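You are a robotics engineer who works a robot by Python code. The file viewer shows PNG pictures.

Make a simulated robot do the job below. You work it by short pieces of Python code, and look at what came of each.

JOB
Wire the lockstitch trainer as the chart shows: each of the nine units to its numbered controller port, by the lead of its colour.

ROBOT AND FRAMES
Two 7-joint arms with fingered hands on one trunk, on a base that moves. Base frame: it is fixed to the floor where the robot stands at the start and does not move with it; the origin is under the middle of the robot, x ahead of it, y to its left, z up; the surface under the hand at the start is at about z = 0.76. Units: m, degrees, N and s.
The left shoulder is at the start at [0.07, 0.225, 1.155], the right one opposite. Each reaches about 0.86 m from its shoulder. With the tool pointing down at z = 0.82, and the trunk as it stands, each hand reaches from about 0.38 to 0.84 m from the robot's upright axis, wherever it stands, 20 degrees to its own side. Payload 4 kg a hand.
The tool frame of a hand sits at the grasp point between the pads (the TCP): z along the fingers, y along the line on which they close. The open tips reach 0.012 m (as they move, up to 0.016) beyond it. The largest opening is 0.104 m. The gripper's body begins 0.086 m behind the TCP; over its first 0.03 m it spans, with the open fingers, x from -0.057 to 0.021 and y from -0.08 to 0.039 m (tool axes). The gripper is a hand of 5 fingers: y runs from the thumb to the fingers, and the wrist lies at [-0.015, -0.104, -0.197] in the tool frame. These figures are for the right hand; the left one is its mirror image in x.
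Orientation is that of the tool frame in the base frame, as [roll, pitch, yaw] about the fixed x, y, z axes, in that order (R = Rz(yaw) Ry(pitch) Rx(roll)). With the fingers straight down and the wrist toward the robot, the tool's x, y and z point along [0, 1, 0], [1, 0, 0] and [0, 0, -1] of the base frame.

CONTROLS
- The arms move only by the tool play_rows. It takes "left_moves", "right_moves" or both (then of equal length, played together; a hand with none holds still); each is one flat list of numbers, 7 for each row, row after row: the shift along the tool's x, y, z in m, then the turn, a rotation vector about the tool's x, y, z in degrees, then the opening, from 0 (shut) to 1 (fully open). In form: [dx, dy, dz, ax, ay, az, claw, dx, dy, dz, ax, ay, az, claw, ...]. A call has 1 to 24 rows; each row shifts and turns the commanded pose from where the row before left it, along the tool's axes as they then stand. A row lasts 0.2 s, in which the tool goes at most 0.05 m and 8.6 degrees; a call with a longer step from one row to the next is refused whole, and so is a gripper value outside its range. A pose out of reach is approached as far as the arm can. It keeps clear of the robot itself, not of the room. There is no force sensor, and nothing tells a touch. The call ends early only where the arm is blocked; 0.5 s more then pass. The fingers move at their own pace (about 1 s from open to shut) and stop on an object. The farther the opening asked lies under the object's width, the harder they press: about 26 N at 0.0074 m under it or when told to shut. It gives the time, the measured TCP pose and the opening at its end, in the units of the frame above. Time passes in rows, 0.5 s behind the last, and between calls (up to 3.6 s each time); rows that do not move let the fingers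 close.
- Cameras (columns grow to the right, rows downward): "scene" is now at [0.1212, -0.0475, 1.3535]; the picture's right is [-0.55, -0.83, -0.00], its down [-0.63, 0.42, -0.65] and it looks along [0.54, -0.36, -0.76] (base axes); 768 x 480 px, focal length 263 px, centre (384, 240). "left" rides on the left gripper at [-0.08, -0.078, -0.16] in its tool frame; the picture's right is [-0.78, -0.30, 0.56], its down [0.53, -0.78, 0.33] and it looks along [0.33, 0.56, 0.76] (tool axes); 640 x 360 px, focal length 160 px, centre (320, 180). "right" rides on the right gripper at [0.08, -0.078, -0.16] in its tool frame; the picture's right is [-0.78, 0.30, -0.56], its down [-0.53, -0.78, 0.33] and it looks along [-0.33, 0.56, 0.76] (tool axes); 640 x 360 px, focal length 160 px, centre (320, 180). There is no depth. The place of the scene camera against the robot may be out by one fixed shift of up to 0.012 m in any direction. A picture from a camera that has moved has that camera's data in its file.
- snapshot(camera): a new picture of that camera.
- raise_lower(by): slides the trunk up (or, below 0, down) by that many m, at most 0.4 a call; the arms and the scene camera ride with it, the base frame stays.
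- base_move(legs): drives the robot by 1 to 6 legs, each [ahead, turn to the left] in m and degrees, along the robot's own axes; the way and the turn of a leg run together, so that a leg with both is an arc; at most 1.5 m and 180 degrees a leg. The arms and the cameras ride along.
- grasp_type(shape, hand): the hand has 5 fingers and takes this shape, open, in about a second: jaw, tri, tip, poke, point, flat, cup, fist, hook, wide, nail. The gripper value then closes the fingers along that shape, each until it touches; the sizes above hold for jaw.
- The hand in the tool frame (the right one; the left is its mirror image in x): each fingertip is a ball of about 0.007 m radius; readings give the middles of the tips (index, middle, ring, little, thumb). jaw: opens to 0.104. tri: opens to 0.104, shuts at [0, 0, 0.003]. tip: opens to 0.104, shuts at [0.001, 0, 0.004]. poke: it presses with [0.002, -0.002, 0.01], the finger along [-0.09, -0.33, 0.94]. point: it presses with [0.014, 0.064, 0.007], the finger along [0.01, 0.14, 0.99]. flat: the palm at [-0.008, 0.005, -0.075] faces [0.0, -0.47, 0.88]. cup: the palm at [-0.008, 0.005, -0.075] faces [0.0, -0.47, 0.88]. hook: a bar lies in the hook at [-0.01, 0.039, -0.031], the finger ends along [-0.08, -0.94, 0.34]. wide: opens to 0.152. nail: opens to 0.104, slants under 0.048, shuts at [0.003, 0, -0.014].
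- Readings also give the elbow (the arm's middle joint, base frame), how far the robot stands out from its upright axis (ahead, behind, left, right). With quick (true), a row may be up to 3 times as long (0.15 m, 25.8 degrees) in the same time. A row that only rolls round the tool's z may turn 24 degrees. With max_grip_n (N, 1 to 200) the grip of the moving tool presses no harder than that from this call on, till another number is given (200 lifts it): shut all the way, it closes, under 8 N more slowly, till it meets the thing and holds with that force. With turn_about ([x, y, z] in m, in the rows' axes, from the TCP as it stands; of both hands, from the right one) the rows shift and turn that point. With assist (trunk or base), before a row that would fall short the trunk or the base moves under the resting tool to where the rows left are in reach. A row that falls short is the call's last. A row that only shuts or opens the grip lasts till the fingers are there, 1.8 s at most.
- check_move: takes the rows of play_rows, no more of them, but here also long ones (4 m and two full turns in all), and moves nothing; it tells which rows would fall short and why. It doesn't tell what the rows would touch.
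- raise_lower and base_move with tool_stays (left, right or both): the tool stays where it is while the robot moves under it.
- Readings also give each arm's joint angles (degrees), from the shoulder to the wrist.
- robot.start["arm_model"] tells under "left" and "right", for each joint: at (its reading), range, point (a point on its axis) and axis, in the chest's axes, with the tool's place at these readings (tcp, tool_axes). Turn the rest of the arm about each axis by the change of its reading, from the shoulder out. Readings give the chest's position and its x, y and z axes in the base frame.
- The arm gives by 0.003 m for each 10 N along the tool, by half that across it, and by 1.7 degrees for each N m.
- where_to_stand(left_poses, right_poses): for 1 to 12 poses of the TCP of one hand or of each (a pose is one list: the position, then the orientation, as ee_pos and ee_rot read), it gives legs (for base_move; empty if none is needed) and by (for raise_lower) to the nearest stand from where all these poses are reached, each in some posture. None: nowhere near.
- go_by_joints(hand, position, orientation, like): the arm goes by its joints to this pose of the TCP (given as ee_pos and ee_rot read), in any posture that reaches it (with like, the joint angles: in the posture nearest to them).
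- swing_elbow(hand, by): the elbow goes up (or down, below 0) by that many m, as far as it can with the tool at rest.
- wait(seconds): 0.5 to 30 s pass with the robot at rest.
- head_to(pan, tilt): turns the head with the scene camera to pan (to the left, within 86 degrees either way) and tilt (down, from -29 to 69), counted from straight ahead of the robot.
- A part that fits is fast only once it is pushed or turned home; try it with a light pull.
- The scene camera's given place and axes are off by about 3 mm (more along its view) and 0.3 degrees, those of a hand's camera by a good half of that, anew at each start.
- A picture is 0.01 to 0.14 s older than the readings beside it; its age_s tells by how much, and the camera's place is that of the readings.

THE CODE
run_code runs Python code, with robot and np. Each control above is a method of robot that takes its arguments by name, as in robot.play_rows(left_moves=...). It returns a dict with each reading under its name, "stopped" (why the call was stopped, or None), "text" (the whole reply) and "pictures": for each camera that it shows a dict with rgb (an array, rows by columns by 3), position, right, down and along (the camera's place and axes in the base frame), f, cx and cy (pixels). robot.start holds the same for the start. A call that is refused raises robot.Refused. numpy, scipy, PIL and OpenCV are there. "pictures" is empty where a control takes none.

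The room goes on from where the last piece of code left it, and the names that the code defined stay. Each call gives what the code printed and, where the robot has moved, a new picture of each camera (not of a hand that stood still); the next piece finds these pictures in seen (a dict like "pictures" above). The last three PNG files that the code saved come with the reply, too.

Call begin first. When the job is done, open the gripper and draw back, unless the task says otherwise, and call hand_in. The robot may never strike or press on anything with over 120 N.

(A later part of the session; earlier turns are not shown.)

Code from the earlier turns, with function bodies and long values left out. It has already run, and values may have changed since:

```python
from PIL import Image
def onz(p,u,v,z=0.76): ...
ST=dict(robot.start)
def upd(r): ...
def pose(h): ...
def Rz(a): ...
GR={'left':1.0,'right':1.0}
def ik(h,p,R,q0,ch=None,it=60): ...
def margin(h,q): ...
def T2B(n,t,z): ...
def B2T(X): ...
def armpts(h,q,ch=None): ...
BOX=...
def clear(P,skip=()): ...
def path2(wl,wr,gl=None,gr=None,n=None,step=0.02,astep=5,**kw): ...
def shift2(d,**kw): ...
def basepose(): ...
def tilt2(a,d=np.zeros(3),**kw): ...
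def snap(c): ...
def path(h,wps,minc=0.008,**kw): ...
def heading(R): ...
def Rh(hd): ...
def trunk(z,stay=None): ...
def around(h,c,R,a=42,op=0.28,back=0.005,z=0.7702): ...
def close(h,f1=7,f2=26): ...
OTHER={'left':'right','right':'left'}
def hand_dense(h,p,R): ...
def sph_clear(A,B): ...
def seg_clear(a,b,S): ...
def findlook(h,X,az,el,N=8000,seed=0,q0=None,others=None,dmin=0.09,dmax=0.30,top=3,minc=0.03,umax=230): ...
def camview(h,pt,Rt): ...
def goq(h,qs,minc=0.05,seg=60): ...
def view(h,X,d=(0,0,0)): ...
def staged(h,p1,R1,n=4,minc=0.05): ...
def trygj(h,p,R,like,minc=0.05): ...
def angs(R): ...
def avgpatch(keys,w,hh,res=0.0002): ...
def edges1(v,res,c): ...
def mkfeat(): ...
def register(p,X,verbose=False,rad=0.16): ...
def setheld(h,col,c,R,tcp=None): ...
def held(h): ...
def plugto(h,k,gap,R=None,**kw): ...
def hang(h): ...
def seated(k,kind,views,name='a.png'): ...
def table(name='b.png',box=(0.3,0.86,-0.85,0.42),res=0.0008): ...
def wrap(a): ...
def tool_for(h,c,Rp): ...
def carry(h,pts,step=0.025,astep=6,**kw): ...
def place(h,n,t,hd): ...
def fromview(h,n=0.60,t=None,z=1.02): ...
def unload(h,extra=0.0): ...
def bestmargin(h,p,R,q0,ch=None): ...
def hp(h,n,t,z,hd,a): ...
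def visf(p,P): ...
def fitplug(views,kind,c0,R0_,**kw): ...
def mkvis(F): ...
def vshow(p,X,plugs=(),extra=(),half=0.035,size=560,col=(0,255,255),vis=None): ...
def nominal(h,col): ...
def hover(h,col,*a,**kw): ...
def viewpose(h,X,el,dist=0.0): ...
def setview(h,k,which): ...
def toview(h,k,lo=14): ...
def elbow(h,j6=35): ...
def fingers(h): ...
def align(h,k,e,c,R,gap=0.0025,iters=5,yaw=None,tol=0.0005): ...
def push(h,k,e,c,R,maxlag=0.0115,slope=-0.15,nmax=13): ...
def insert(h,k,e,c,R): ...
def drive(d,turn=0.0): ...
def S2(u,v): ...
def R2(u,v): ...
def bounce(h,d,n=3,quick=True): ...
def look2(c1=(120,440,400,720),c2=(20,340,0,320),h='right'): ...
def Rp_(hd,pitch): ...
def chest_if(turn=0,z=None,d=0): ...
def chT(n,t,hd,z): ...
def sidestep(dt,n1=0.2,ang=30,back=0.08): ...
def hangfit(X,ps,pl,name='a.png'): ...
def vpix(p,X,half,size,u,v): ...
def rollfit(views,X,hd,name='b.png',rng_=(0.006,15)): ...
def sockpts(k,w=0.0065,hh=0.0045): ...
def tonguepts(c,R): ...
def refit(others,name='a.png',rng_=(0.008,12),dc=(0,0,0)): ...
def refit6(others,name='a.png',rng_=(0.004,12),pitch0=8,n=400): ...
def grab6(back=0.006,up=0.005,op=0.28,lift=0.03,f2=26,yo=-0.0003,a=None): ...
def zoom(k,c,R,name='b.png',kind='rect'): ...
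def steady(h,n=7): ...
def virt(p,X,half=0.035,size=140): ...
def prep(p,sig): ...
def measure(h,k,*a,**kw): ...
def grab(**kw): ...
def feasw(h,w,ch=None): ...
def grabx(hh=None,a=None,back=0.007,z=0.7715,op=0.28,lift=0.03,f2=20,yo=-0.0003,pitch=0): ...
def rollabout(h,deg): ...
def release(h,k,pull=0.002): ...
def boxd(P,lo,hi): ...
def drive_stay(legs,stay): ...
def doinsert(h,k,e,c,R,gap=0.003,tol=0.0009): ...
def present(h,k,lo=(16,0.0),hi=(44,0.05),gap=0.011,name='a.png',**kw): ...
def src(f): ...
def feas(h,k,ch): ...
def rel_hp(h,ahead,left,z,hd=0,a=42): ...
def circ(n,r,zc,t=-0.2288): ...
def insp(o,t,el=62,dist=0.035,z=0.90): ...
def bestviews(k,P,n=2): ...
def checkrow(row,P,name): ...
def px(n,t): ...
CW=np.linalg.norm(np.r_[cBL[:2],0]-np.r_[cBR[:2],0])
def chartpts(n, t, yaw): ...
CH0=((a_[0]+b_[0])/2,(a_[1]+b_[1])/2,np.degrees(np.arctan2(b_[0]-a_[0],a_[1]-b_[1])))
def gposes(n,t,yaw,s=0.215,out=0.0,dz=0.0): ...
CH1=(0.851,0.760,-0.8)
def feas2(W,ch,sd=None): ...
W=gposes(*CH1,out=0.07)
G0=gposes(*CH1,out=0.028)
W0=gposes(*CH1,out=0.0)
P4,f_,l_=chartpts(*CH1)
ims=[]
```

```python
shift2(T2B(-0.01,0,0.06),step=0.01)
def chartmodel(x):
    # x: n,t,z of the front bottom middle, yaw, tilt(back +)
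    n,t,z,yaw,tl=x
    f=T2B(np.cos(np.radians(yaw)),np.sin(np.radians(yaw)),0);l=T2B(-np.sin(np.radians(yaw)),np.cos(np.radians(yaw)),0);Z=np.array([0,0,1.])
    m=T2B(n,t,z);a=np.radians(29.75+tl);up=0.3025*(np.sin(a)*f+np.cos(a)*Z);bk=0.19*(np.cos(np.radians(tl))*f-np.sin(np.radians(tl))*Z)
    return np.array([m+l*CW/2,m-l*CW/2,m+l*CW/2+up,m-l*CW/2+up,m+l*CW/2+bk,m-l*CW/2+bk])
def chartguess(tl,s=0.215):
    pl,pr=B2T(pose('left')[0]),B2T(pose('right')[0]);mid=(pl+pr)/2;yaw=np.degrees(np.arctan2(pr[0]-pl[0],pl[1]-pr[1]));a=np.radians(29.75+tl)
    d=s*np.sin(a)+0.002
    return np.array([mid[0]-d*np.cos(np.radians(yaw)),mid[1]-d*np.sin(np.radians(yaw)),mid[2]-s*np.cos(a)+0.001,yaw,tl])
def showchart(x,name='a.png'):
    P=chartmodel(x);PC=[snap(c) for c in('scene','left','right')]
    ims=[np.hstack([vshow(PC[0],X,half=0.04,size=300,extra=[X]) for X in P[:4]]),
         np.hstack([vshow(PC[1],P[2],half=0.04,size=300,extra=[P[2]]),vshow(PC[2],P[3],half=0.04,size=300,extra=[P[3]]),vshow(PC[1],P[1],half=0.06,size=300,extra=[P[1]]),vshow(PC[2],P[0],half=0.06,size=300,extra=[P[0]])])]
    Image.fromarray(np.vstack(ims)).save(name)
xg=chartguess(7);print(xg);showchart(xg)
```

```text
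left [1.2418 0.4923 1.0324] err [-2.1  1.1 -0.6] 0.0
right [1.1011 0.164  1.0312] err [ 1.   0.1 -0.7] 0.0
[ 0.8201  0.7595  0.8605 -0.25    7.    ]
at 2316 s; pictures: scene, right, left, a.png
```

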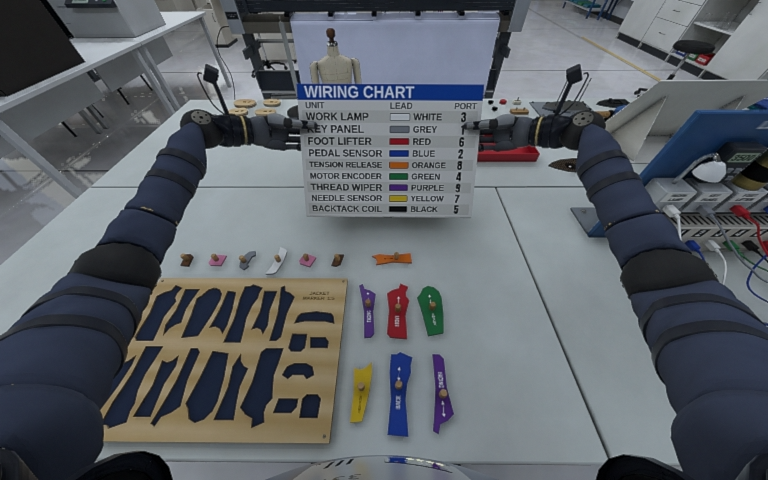

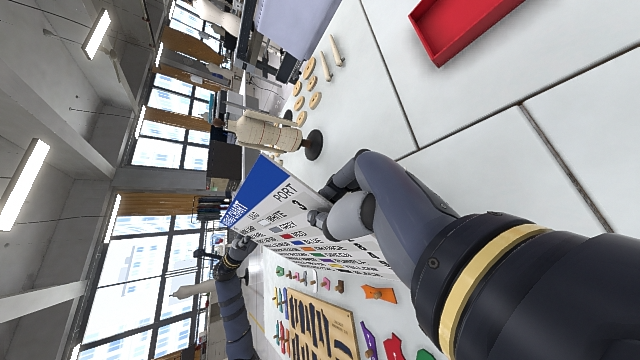

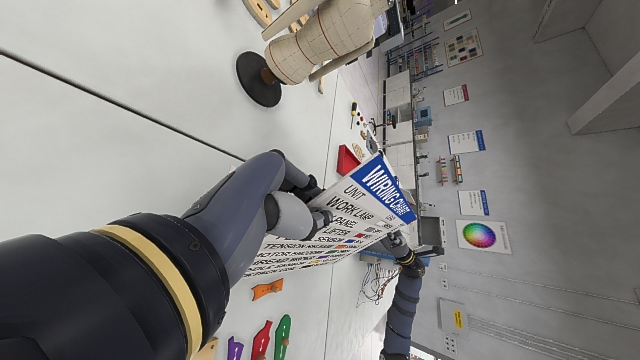

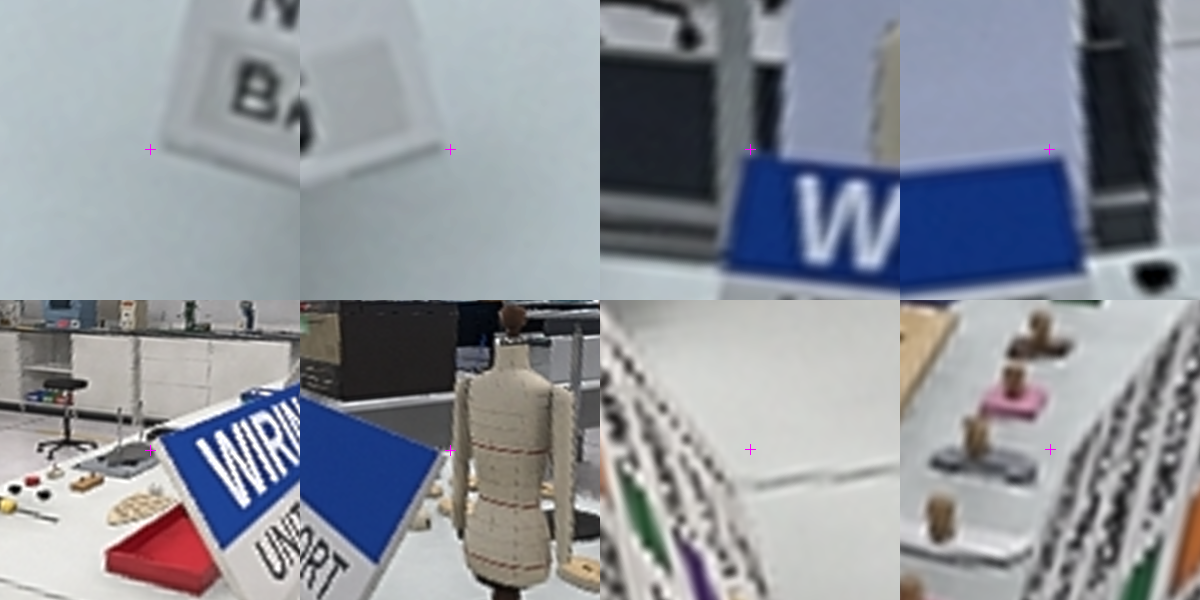

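```python
pl,pr=pose('left')[0],pose('right')[0]
R_before=pose('left')[1].copy()
tilt2(-4.5)
print('tool y in T before/after',np.round(B2T(R_before[:,1]),3),np.round(B2T(pose('left')[1][:,1]),3))
shift2(T2B(-0.2,0,0.0),step=0.02)
upd(robot.raise_lower(by=0.10))
print(np.round(B2T(pose('left')[0]),3),np.round(B2T(pose('right')[0]),3),ST['left_joint angles'],ST['right_joint angles'],ST['chest position'])
xg=chartguess(0);print(xg);showchart(xg)
```

```text
left [1.242  0.492  1.0322] err [ 0.2 -0.3 -0.2] 0.0
right [1.1014 0.1635 1.0313] err [ 0.3 -0.5  0.1] 0.0
tool y in T before/after [ 0.863 -0.011 -0.504] [ 0.899 -0.011 -0.438]
left [1.0585 0.5697 1.0313] err [ 0.7 -0.3 -0.9] 0.0
right [0.9166 0.2431 1.0318] err [-0.6  1.6  0.5] 0.0
[0.754 0.939 1.13 ] [0.75  0.581 1.132] [29.5, 61.0, -26.2, 110.8, 109.0, -38.2, 70.0] [25.3, 63.7, -22.3, 111.2, 111.7, -37.6, 68.3] [0.5034, 0.6227, 1.2302]
[ 0.6432  0.7611  0.9456 -0.5486  0.    ]
at 2321 s; pictures: scene, right, left, a.png
```

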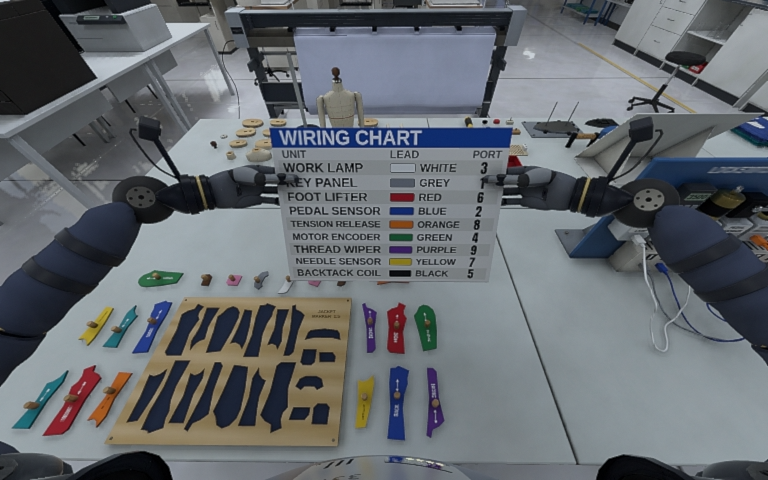

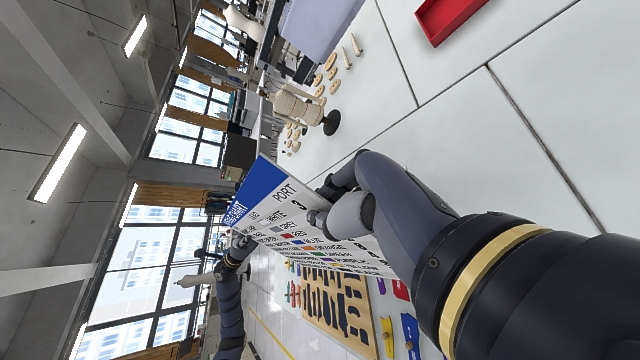

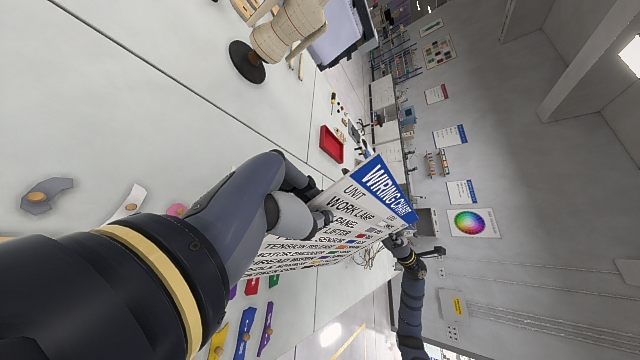

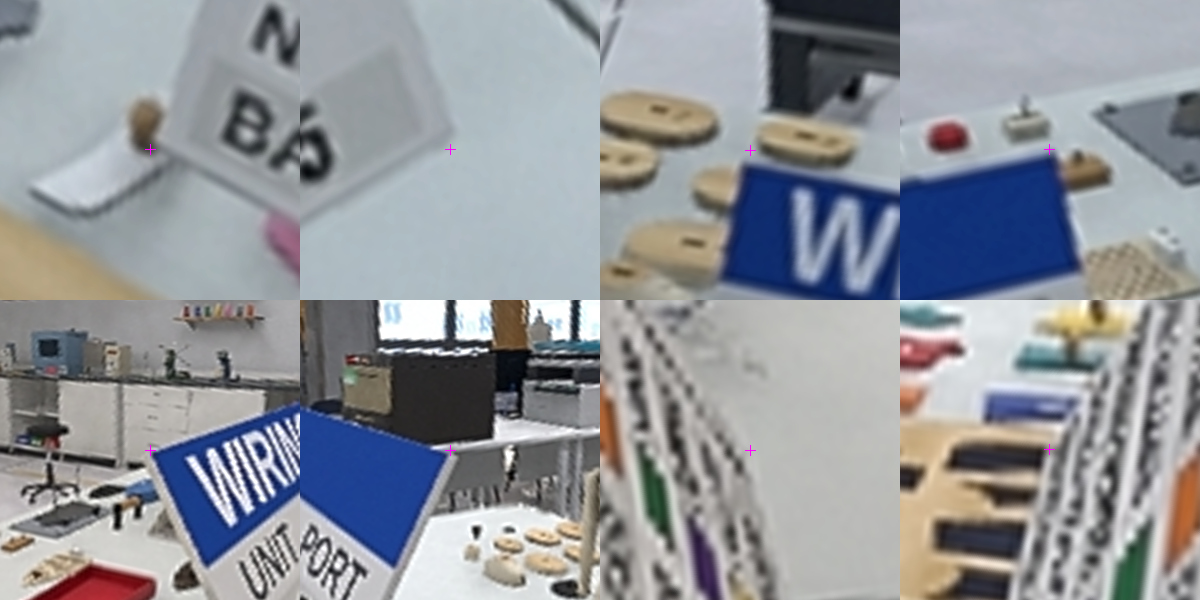

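```python
BOXchart=BOX.pop('chart')
upd(robot.base_move(legs=[[-0.33,0]]));print(basepose(),ST['left_grip_width'],ST['right_grip_width'])
(n_,t_),hd_=basepose()
upd(robot.base_move(legs=[[0,-90-hd_]]));print(basepose(),ST['stands out'])
```

```text
(array([-0.1158,  0.7679]), np.float64(0.19169807072264433)) 0.0 0.0
(array([-0.1124,  0.7672]), np.float64(-90.09346228690498)) [0.577, 0.27, 0.59, 0.596]
at 2327 s; pictures: scene, right, left
```

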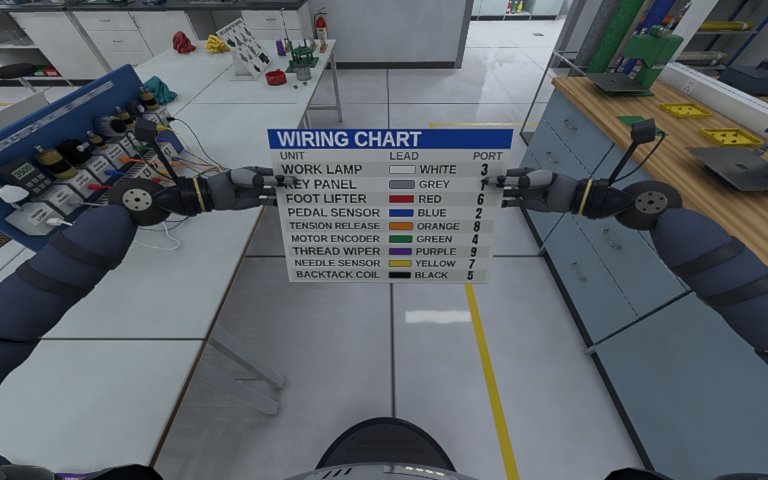

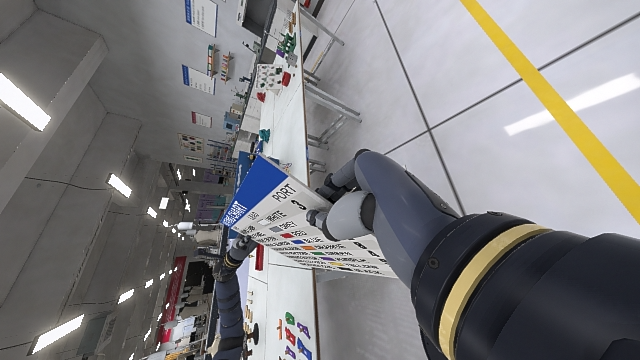

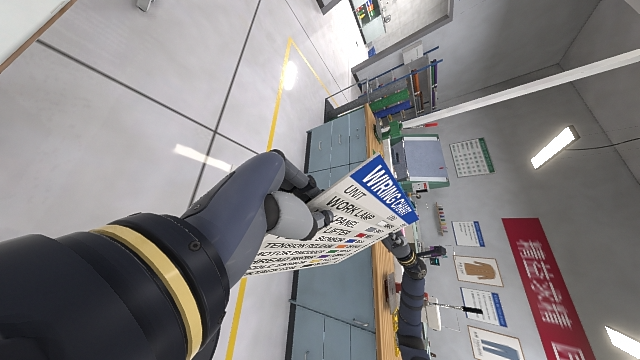

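```python
p=snap('scene');bench=[B2T(onz(p,u,v,0.0)) for u,v in((588,350),(540,255))];print(np.round(bench,2))
if max(b[0] for b in bench)<-0.85:
    (n_,t_),hd_=basepose()
    upd(robot.base_move(legs=[[t_+0.078,0]]));(n_,t_),hd_=basepose();print(n_,t_,hd_)
    upd(robot.base_move(legs=[[0,2.1-hd_]]));print(basepose(),ST['left_grip_width'],ST['right_grip_width'])
    xg=chartguess(-1);print(xg);showchart(xg)
```

```text
[[-1.18  0.19  0.  ]
 [-1.17 -0.43  0.  ]]
-0.1148846825031332 -0.08209134988629604 -90.22963760416229
(array([-0.1142, -0.0824]), np.float64(0.8259216221782708)) 0.0 0.0
[ 0.3116 -0.0855  0.9452  0.2867 -1.    ]
at 2336 s; pictures: scene, right, left, a.png
```

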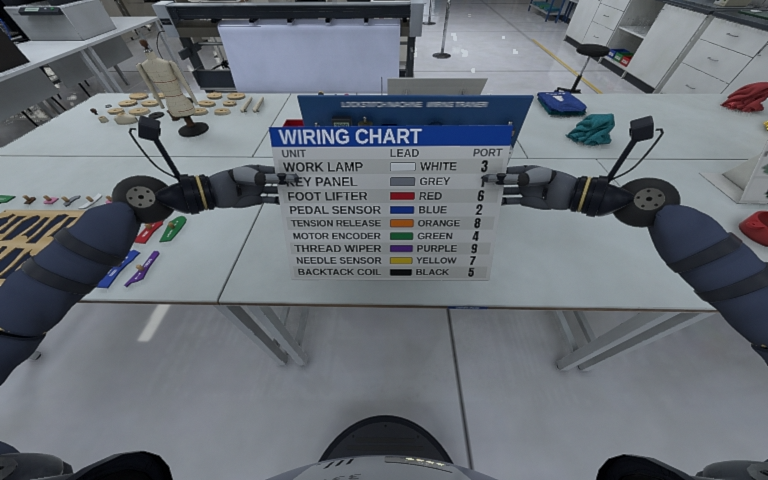

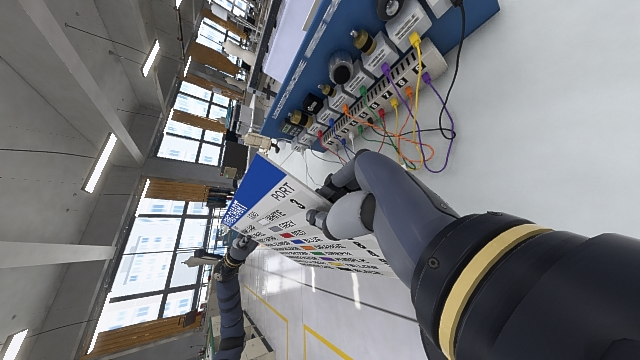

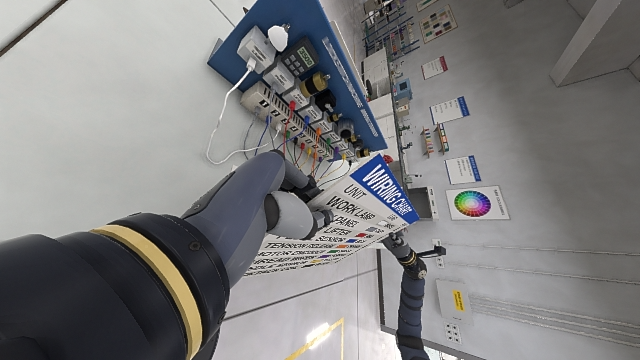

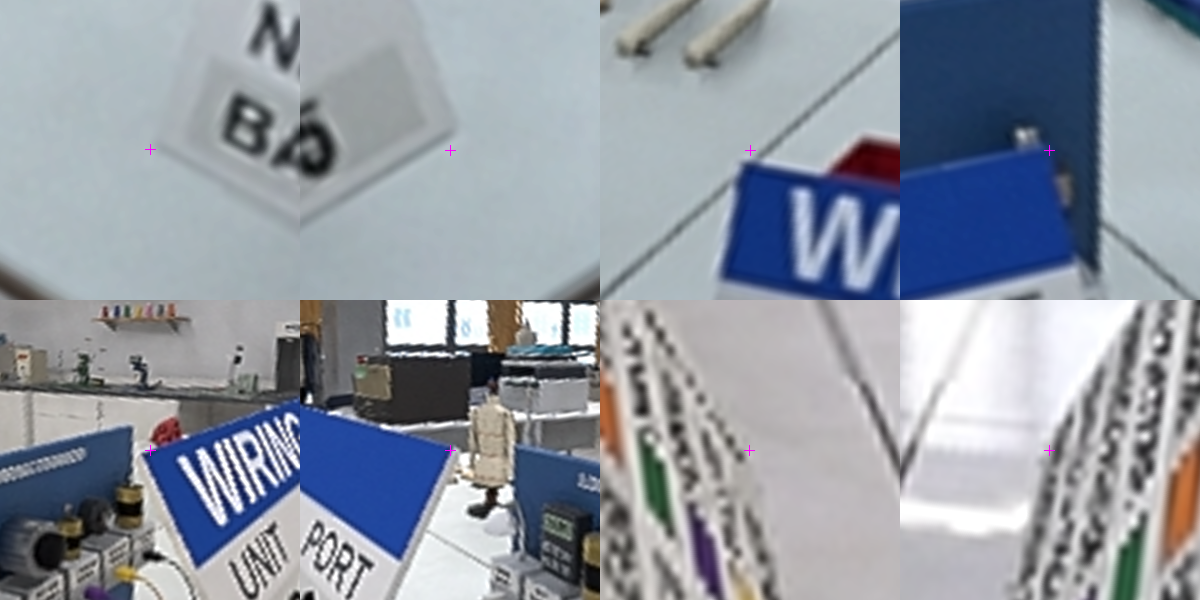

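```python
def chart_to(n,zt,yaw=None,tl=-1,**kw):
    # move the held chart so that its front bottom middle is at n on its original axis, TCPs at height zt
    yaw=CH0[2] if yaw is None else yaw
    x=chartguess(tl);m=T2B(x[0],x[1],0);t=CH0[1]+(n-CH0[0])*np.tan(np.radians(CH0[2]));m1=T2B(n,t,0);Q=Rz(yaw-x[3]);W=[]
    for h_ in('left','right'):
        p,R=pose(h_);p1=m1+Q@(np.r_[p[:2],0]-m);p1[2]=zt;W.append((p1,Q@R))
    return path2(*W,**kw)
upd(robot.raise_lower(by=-0.07))
chart_to(0.333,0.965,step=0.012)
xg=chartguess(-1);print(xg,ST['left_joint angles'],ST['right_joint angles'])
P=chartmodel(xg)
Image.fromarray(np.hstack([vshow(snap('left'),P[4],half=0.12,size=600,extra=[P[4],P[0]]),vshow(snap('right'),P[5],half=0.12,size=600,extra=[P[5],P[1]])])).save('a.png')
```

```text
left [ 0.4426 -0.0671  0.9647] err [ 1.7 -1.  -0.3] 0.0
right [ 0.3155 -0.4007  0.9619] err [ 1.9 -0.3 -3.1] 0.0
[ 0.3349 -0.0714  0.7758  2.092  -1.    ] [19.2, 53.4, -23.9, 100.8, 112.4, -37.7, 51.8] [22.2, 50.4, -25.5, 98.5, 110.9, -39.7, 52.0]
at 2341 s; pictures: scene, right, left, a.png
```

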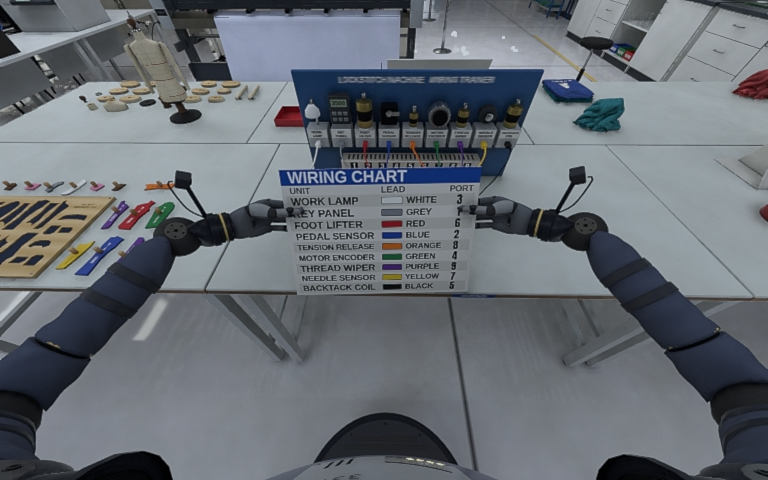

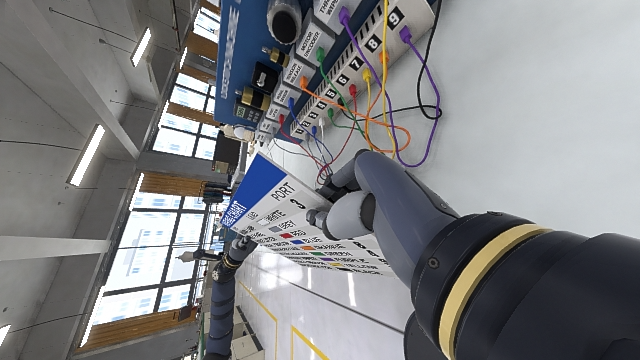

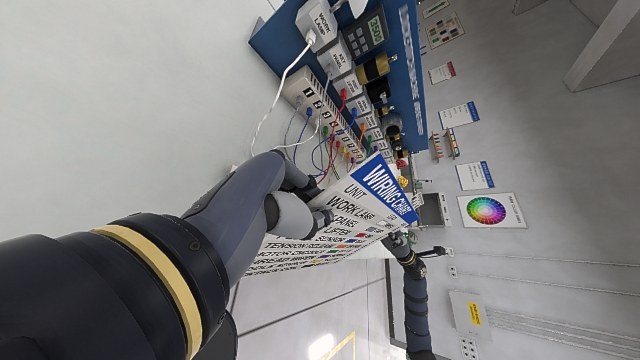

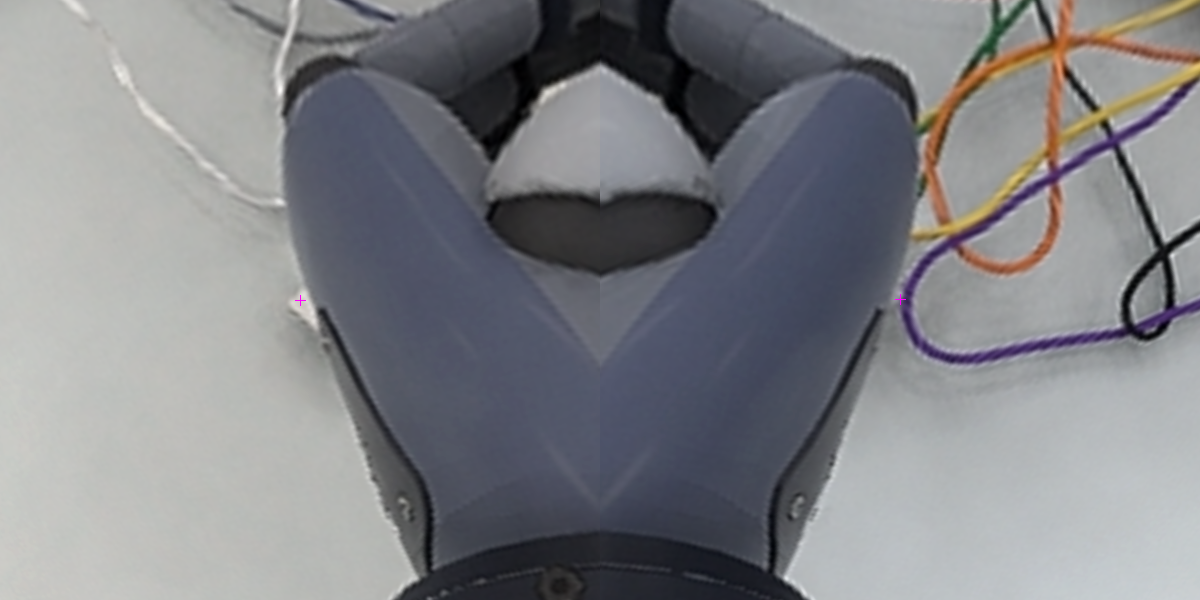

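```python
pl,pr=pose('left'),pose('right')
path2((np.r_[pl[0][:2],0.9485],pl[1]),(np.r_[pr[0][:2],0.9485],pr[1]),step=0.004)
fwd=T2B(np.cos(np.radians(2.1)),np.sin(np.radians(2.1)),0)
shift2(fwd*0.065,step=0.005)
xg=chartguess(-0.5);print(xg)
P=chartmodel(xg)
Image.fromarray(np.hstack([vshow(snap('left'),T2B(0.66,0.02,0.8),half=0.2,size=640),vshow(snap('right'),T2B(0.66,-0.22,0.8),half=0.2,size=640)])).save('a.png')
```

```text
left [ 0.4414 -0.0682  0.9487] err [-1.2 -1.1  0.2] 0.0
right [ 0.3147 -0.4004  0.9499] err [-0.8  0.3  1.4] 0.0
left [ 0.5011 -0.0902  0.9504] err [-1.   1.1  1.7] 0.0
right [ 0.3778 -0.4218  0.9491] err [ 2.4  1.7 -0.8] 0.0
[ 0.3975 -0.0692  0.7632  2.5518 -0.5   ]
at 2345 s; pictures: scene, right, left, a.png
```

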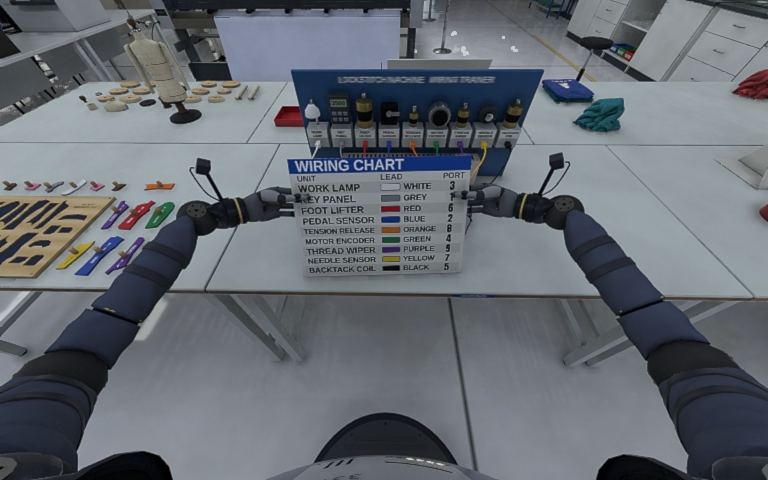

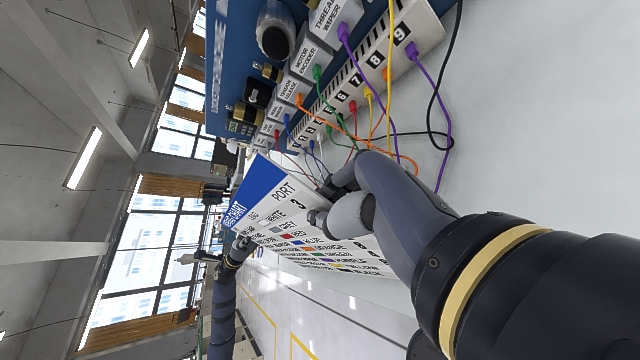

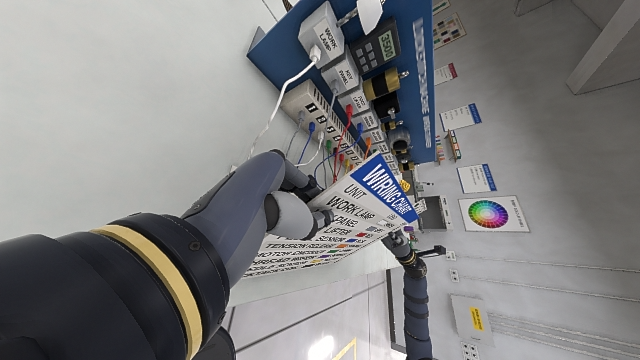

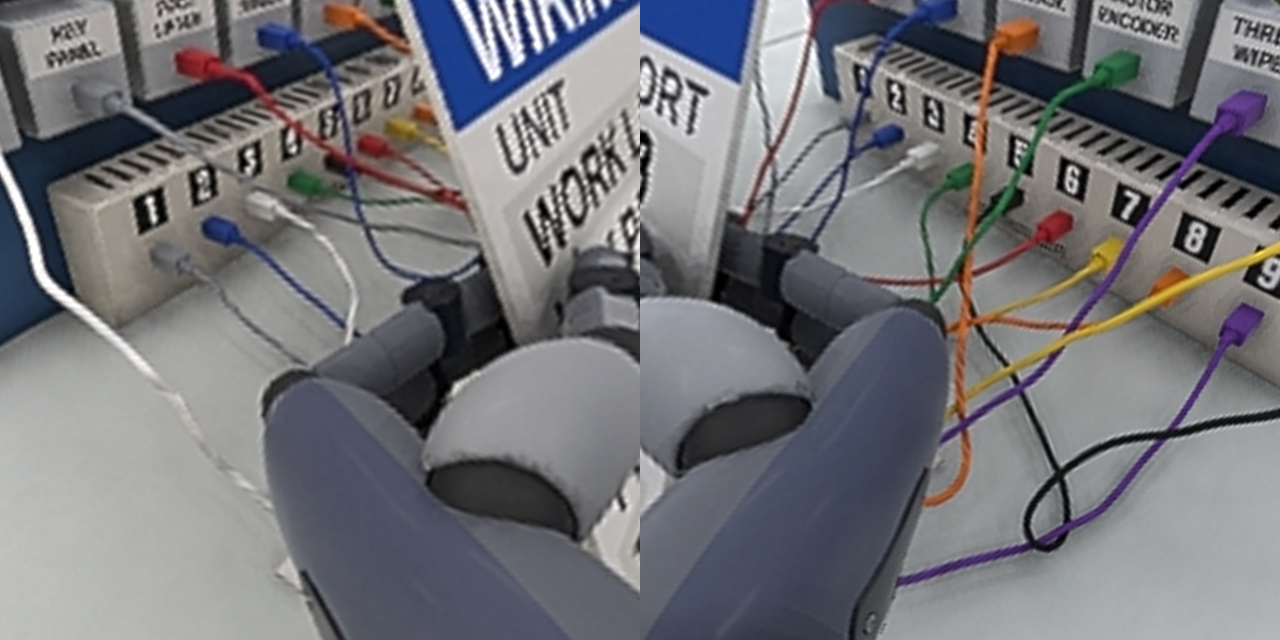

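```python
shift2(fwd*0.07+T2B(0,0.002,0),step=0.005)
xg=chartguess(-0.5);print(xg,CH0)
Image.fromarray(np.hstack([vshow(snap('left'),T2B(0.70,0.02,0.8),half=0.2,size=640),vshow(snap('right'),T2B(0.70,-0.22,0.8),half=0.2,size=640)])).save('b.png')
showchart(xg)
```

```text
left [ 0.5679 -0.1125  0.9492] err [ 0.6  0.8 -1.2] 0.0
right [ 0.4424 -0.4451  0.9489] err [-1.6 -0.2 -0.2] 0.0
[ 0.4669 -0.064   0.7625  2.2756 -0.5   ] (np.float64(0.4783801520819768), np.float64(-0.06621759655880538), np.float64(2.1175567692611788))
at 2349 s; pictures: scene, right, left, b.png, a.png
```

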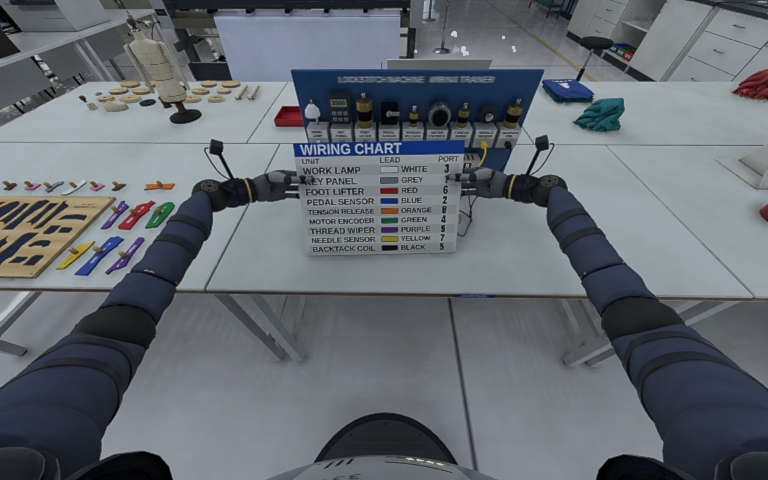

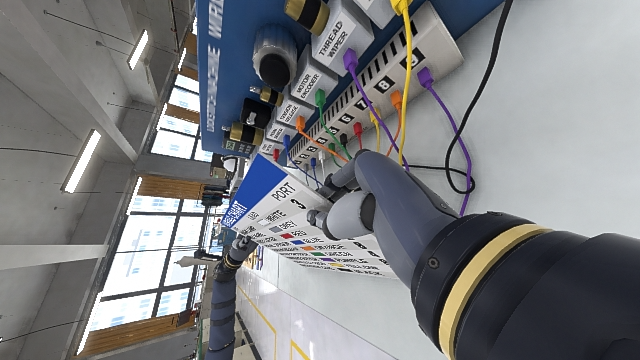

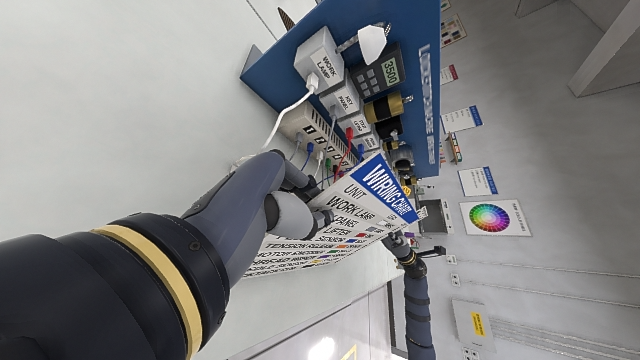

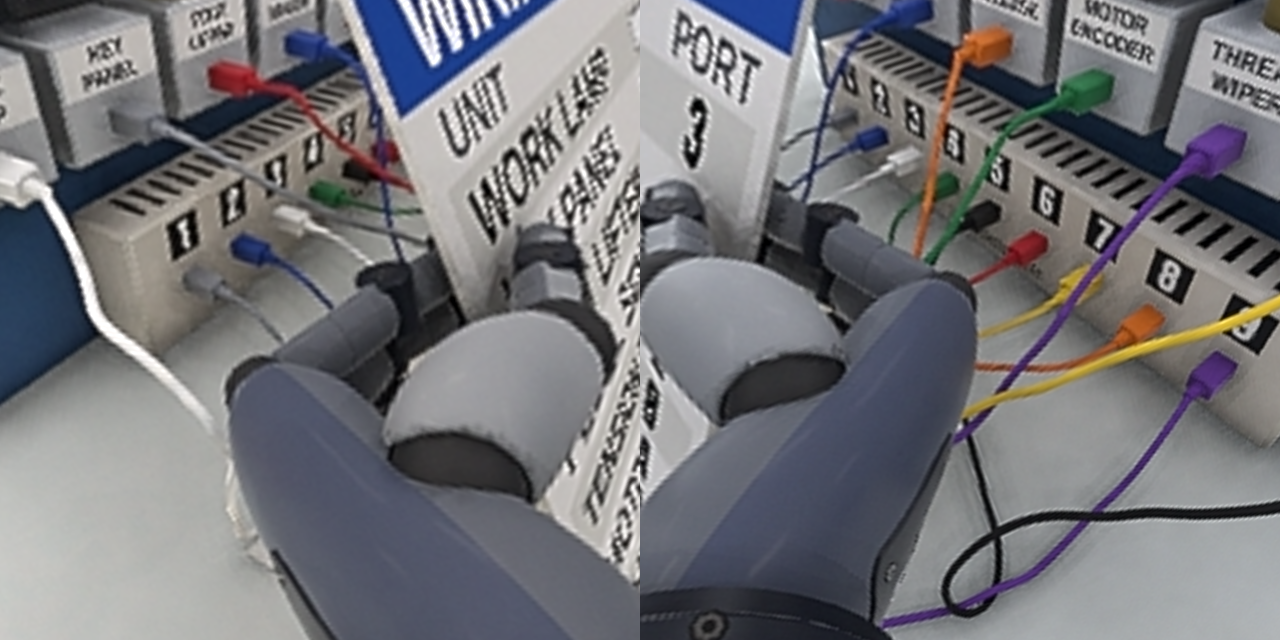

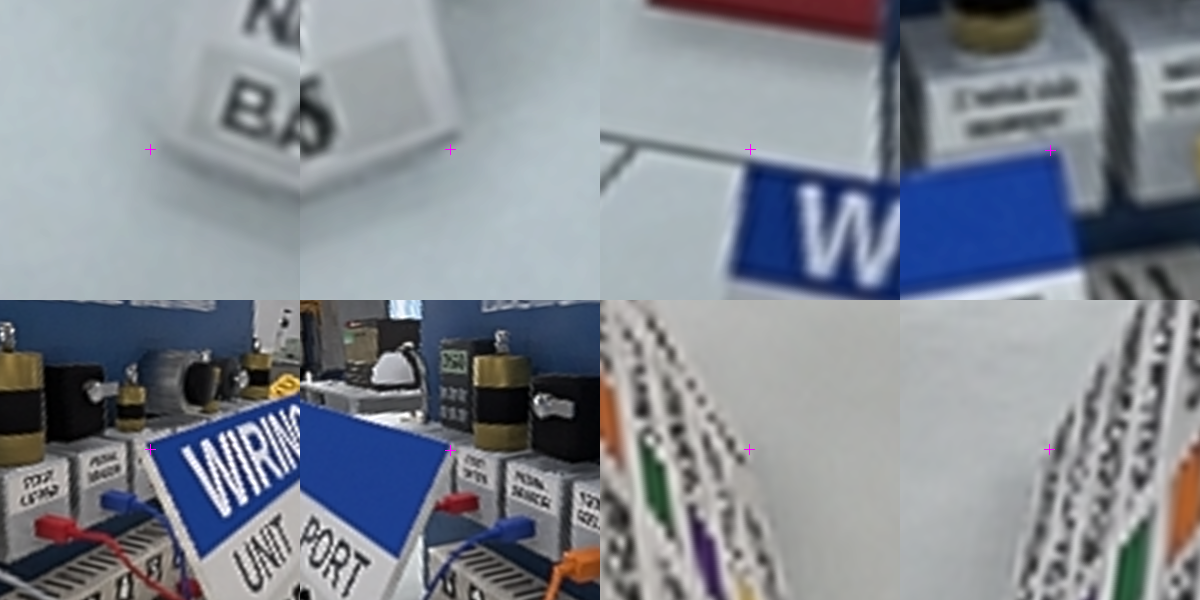

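```python
shift2(np.array([0,0,-0.002]),step=0.002)
for g_ in (0.08,0.18,0.3,0.5):
    GR['left']=GR['right']=g_
    upd(robot.play_rows(left_moves=[0,0,0,0,0,0,g_]*2,right_moves=[0,0,0,0,0,0,g_]*2,max_grip_n=10))
lft=T2B(-np.sin(np.radians(2.1)),np.cos(np.radians(2.1)),0)
pl,pr=pose('left'),pose('right')
path2((pl[0]+lft*0.10,pl[1]),(pr[0]-lft*0.10,pr[1]),step=0.012)
showchart(np.array([0.468,-0.066,0.762,2.2,0]))
Image.fromarray(np.hstack([vshow(snap('left'),T2B(0.63,0.08,0.8),half=0.22,size=640),vshow(snap('right'),T2B(0.63,-0.22,0.8),half=0.22,size=640)])).save('b.png')
```

```text
left [ 0.5686 -0.1131  0.947 ] err [ 0.7 -0.6 -0.2] 0.0
right [ 0.4427 -0.4464  0.9472] err [ 0.3 -1.3  0.3] 0.0
left [ 0.6029 -0.0214  0.9473] err [-0.7 -0.7  0.3] 0.0504
right [ 0.4068 -0.5375  0.9467] err [-1.3  2.4  0. ] 0.0517
at 2356 s; pictures: scene, right, left, a.png, b.png
```

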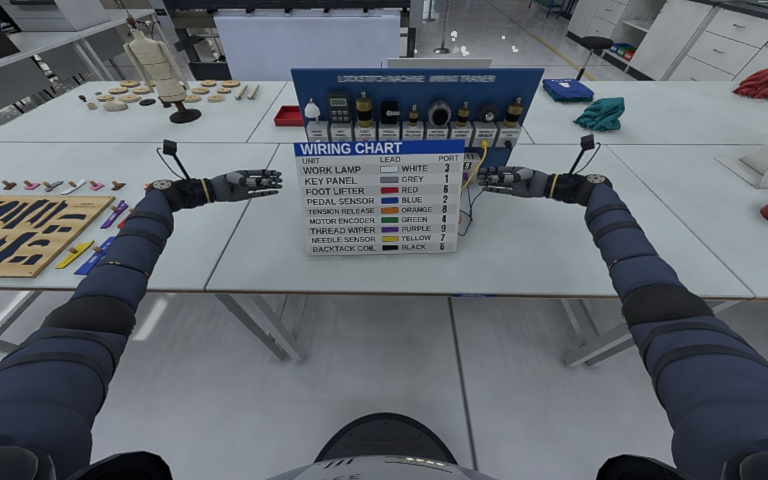

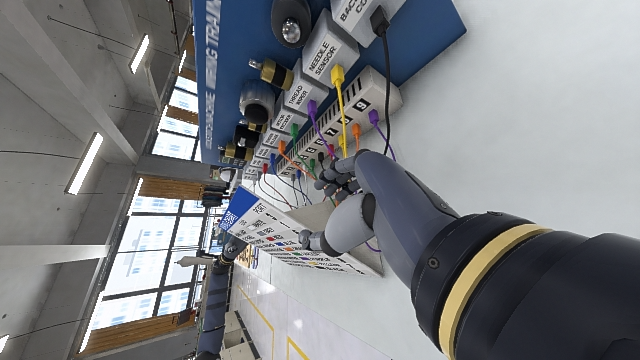

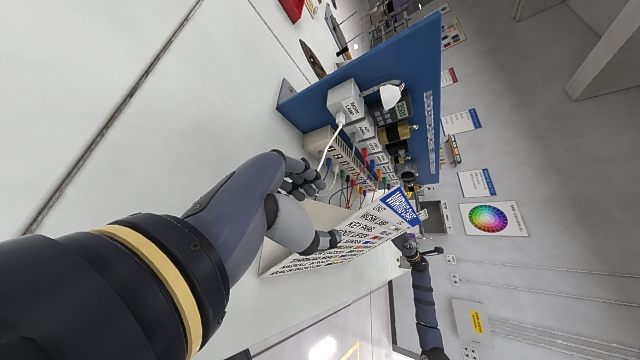

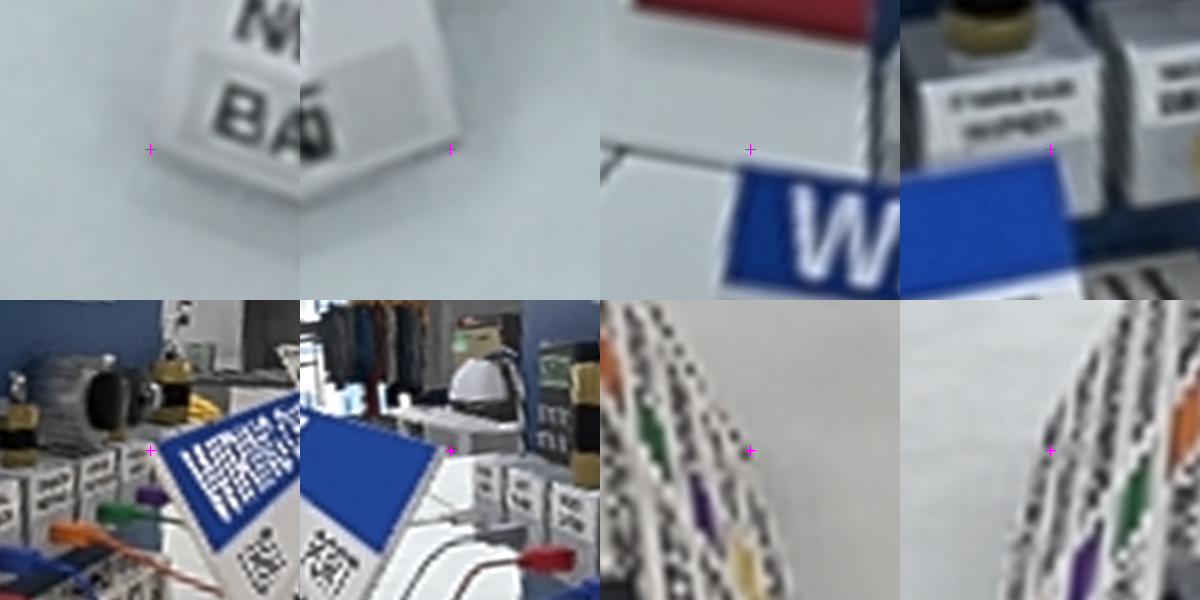

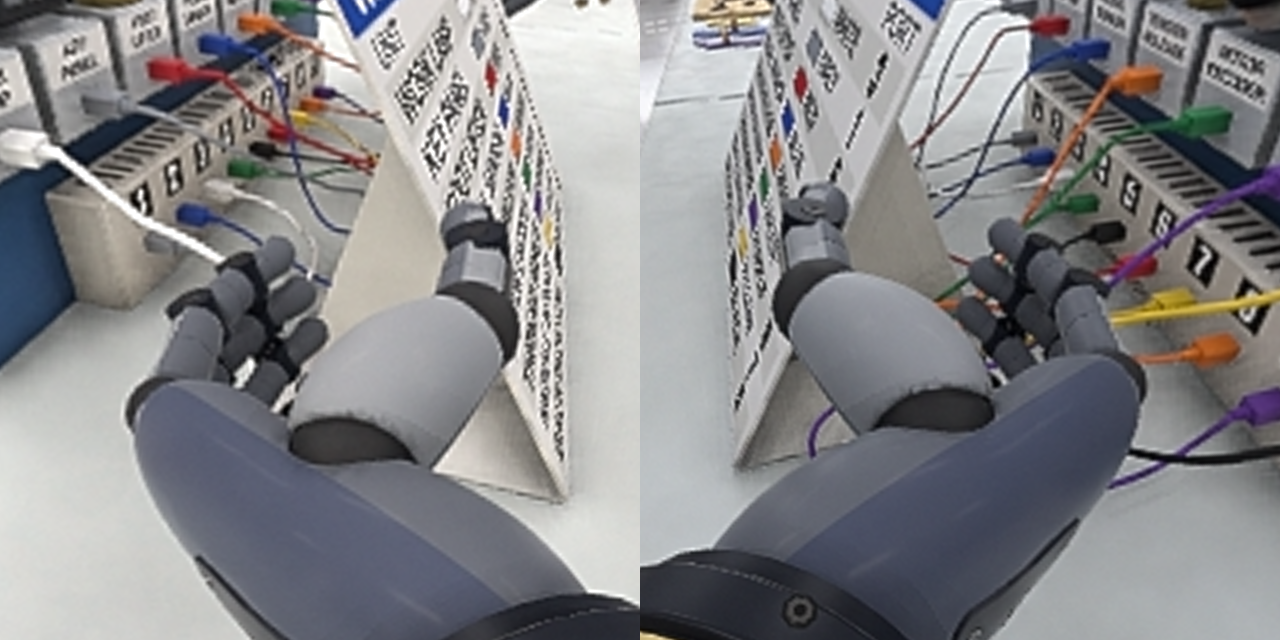

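```python
BOX['chart']=([0.455,-0.285,0.76],[0.67,0.15,1.03])
pl,pr=pose('left'),pose('right')
path2((pl[0]+T2B(-0.02,0.02,0.03),pl[1]),(pr[0]+T2B(-0.02,-0.02,0.03),pr[1]),step=0.015)
upd(robot.raise_lower(by=0.17))
print(np.round(B2T(pose('left')[0]),3),np.round(B2T(pose('right')[0]),3),ST['chest position'],ST['left_joint angles'],ST['right_joint angles'])
for h_,ts in(('left',(-0.33,-0.2,-0.06)),('right',(-0.11,0.0,0.06))):
    for nb in (0.12,0.18):
        ch=chT(nb,-0.075,(-15 if h_=='left' else 10),1.33)
        for t_ in ts:
            for sd_ in ([50,30,-60,90,-60,40,40.],[50,30,-60,90,120,-40,-140.]):
                q,e_=ik(h_,*insp(h_,t_,dist=0.05),np.array(sd_),ch,it=150)
                print(h_,nb,t_,np.round(q),round(e_,3),round(margin(h_,q).min()),{k_:round(float(v),3) for k_,v in clear(armpts(h_,q,ch)[1:]).items() if v<0.07})
```

```text
left [0.592  0.0069 0.9788] err [-0.3  2.1  1.5] 0.0504
right [ 0.3814 -0.5487  0.9781] err [ 0.8 -0.6  1.4] 0.0517
[0.544 0.237 1.148] [ 0.565 -0.356  1.146] [-0.1361, -0.0315, 1.3301] [44.2, 43.9, -24.2, 56.9, 118.9, -64.7, 33.4] [47.2, 40.4, -25.8, 54.0, 117.2, -65.2, 33.1]
left 0.12 -0.33 [ 70.   7. -79.  66. -88.  32.  45.] 0.0 30 {'chart': 0.06}
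left 0.12 -0.33 [  70.    7.  -79.   66.   92.  -32. -135.] 0.0 30 {'chart': 0.06}
left 0.12 -0.2 [ 65.  29. -75.  88. -88.  34.  44.] 0.0 52 {'chart': 0.049}
left 0.12 -0.2 [  65.   29.  -75.   88.   92.  -34. -136.] 0.0 36 {'chart': 0.049}
left 0.12 -0.06 [ 55.  49. -64. 100. -76.  40.  30.] 0.0 44 {'chart': 0.049}
left 0.12 -0.06 [  55.   49.  -64.  100.  104.  -40. -150.] 0.0 22 {'chart': 0.049}
left 0.18 -0.33 [  73.   10.  -87.   80. -105.   27.   70.] 0.0 33 {'chart': 0.06}
left 0.18 -0.33 [  73.   10.  -87.   80.   75.  -27. -110.] 0.0 33 {'chart': 0.06}
left 0.18 -0.2 [  67.   32.  -81.  101. -104.   30.   65.] 0.0 43 {'chart': 0.049}
left 0.18 -0.2 [  67.   32.  -81.  101.   76.  -30. -115.] 0.0 43 {'chart': 0.049}
left 0.18 -0.06 [ 55.  54. -68. 113. -85.  34.  41.] 0.0 31 {'chart': 0.049}
left 0.18 -0.06 [  55.   54.  -68.  113.   95.  -34. -138.] 0.0 31 {'chart': 0.049}
right 0.12 -0.11 [ 56.  44. -63.  96. -75.  44.  26.] 0.0 48 {'chart': 0.049}
right 0.12 -0.11 [  56.   44.  -63.   96.  105.  -44. -154.] 0.0 18 {'chart': 0.049}
right 0.12 0.0 [ 63.  29. -72.  89. -84.  39.  37.] 0.0 52 {'chart': 0.049}
right 0.12 0.0 [  63.   29.  -72.   89.   96.  -39. -143.] 0.0 29 {'chart': 0.049}
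right 0.12 0.06 [ 66.  20. -75.  81. -86.  36.  40.] 0.0 43 {'chart': 0.049}
right 0.12 0.06 [  66.   20.  -75.   81.   94.  -36. -140.] 0.0 32 {'chart': 0.049}
right 0.18 -0.11 [ 55.  50. -68. 110. -82.  38.  36.] 0.0 34 {'chart': 0.049}
right 0.18 -0.11 [  55.   50.  -68.  110.   98.  -38. -144.] 0.0 28 {'chart': 0.049}
right 0.18 0.0 [ 65.  33. -78. 102. -96.  33.  53.] 0.0 42 {'chart': 0.049}
right 0.18 0.0 [  65.   33.  -78.  102.   84.  -33. -127.] 0.0 42 {'chart': 0.049}
right 0.18 0.06 [  68.   23.  -82.   95. -100.   31.   60.] 0.0 46 {'chart': 0.049}
right 0.18 0.06 [  68.   23.  -82.   95.   80.  -31. -120.] 0.0 46 {'chart': 0.049}
at 2360 s; pictures: scene, right, left
```

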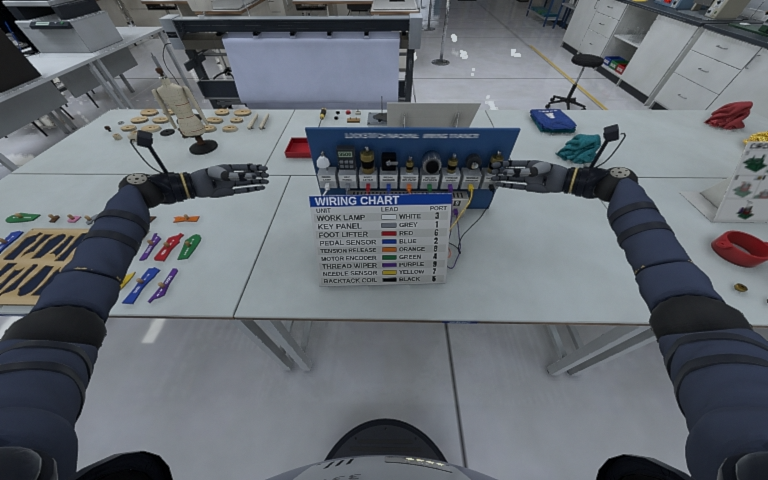

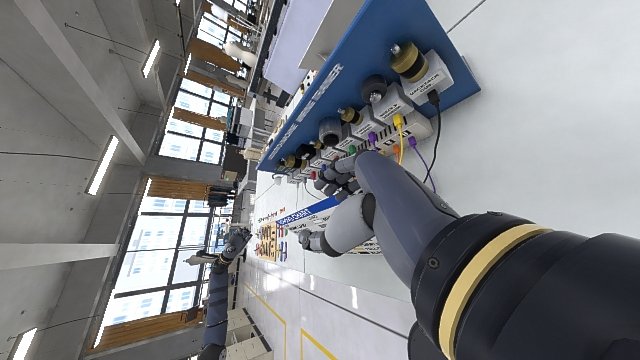

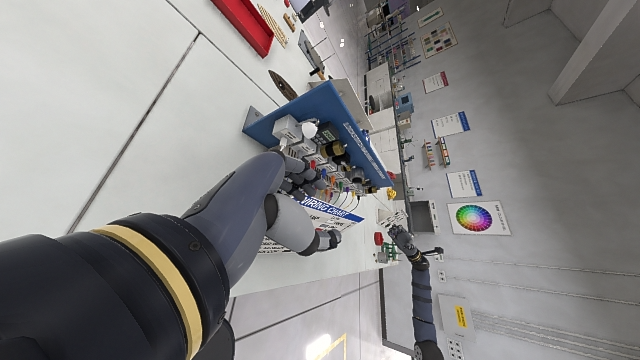

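```python
for h_,t_ in(('left',0.237),('right',-0.356)): path(h_,[(T2B(0.47,t_,1.15),None)])
drive(0.20)
FS=[]
for h_,ts in(('left',(0.10,0.02,-0.06,-0.14,-0.19,0.237)),('right',(-0.32,-0.24,-0.16,-0.08,-0.02,-0.356))):
    for t_ in ts:
        oc=sph_clear(hand_dense(h_,T2B(0.675,t_,1.15),pose(h_)[1]),hand_dense(OTHER[h_],*pose(OTHER[h_])))
        if oc<0.05: print('skip',h_,t_,oc);continue
        path(h_,[(T2B(0.675,t_,1.15),None)]);robot.wait(seconds=0.5);FS.append(snap(h_))
print(len(FS),ST['left_joint angles'],ST['right_joint angles'])
Image.fromarray(np.vstack([np.hstack([FS[2]['rgb'],FS[8]['rgb']])])).save('c.png')
```

```text
(array([ 0.0885, -0.0794]), np.float64(0.6152518890725567))
12 [26.2, 54.5, -17.1, 78.7, 124.4, -57.6, 37.8] [25.5, 53.6, -17.7, 82.5, 122.7, -56.4, 40.0]
at 2387 s; pictures: scene, right, left, c.png
```

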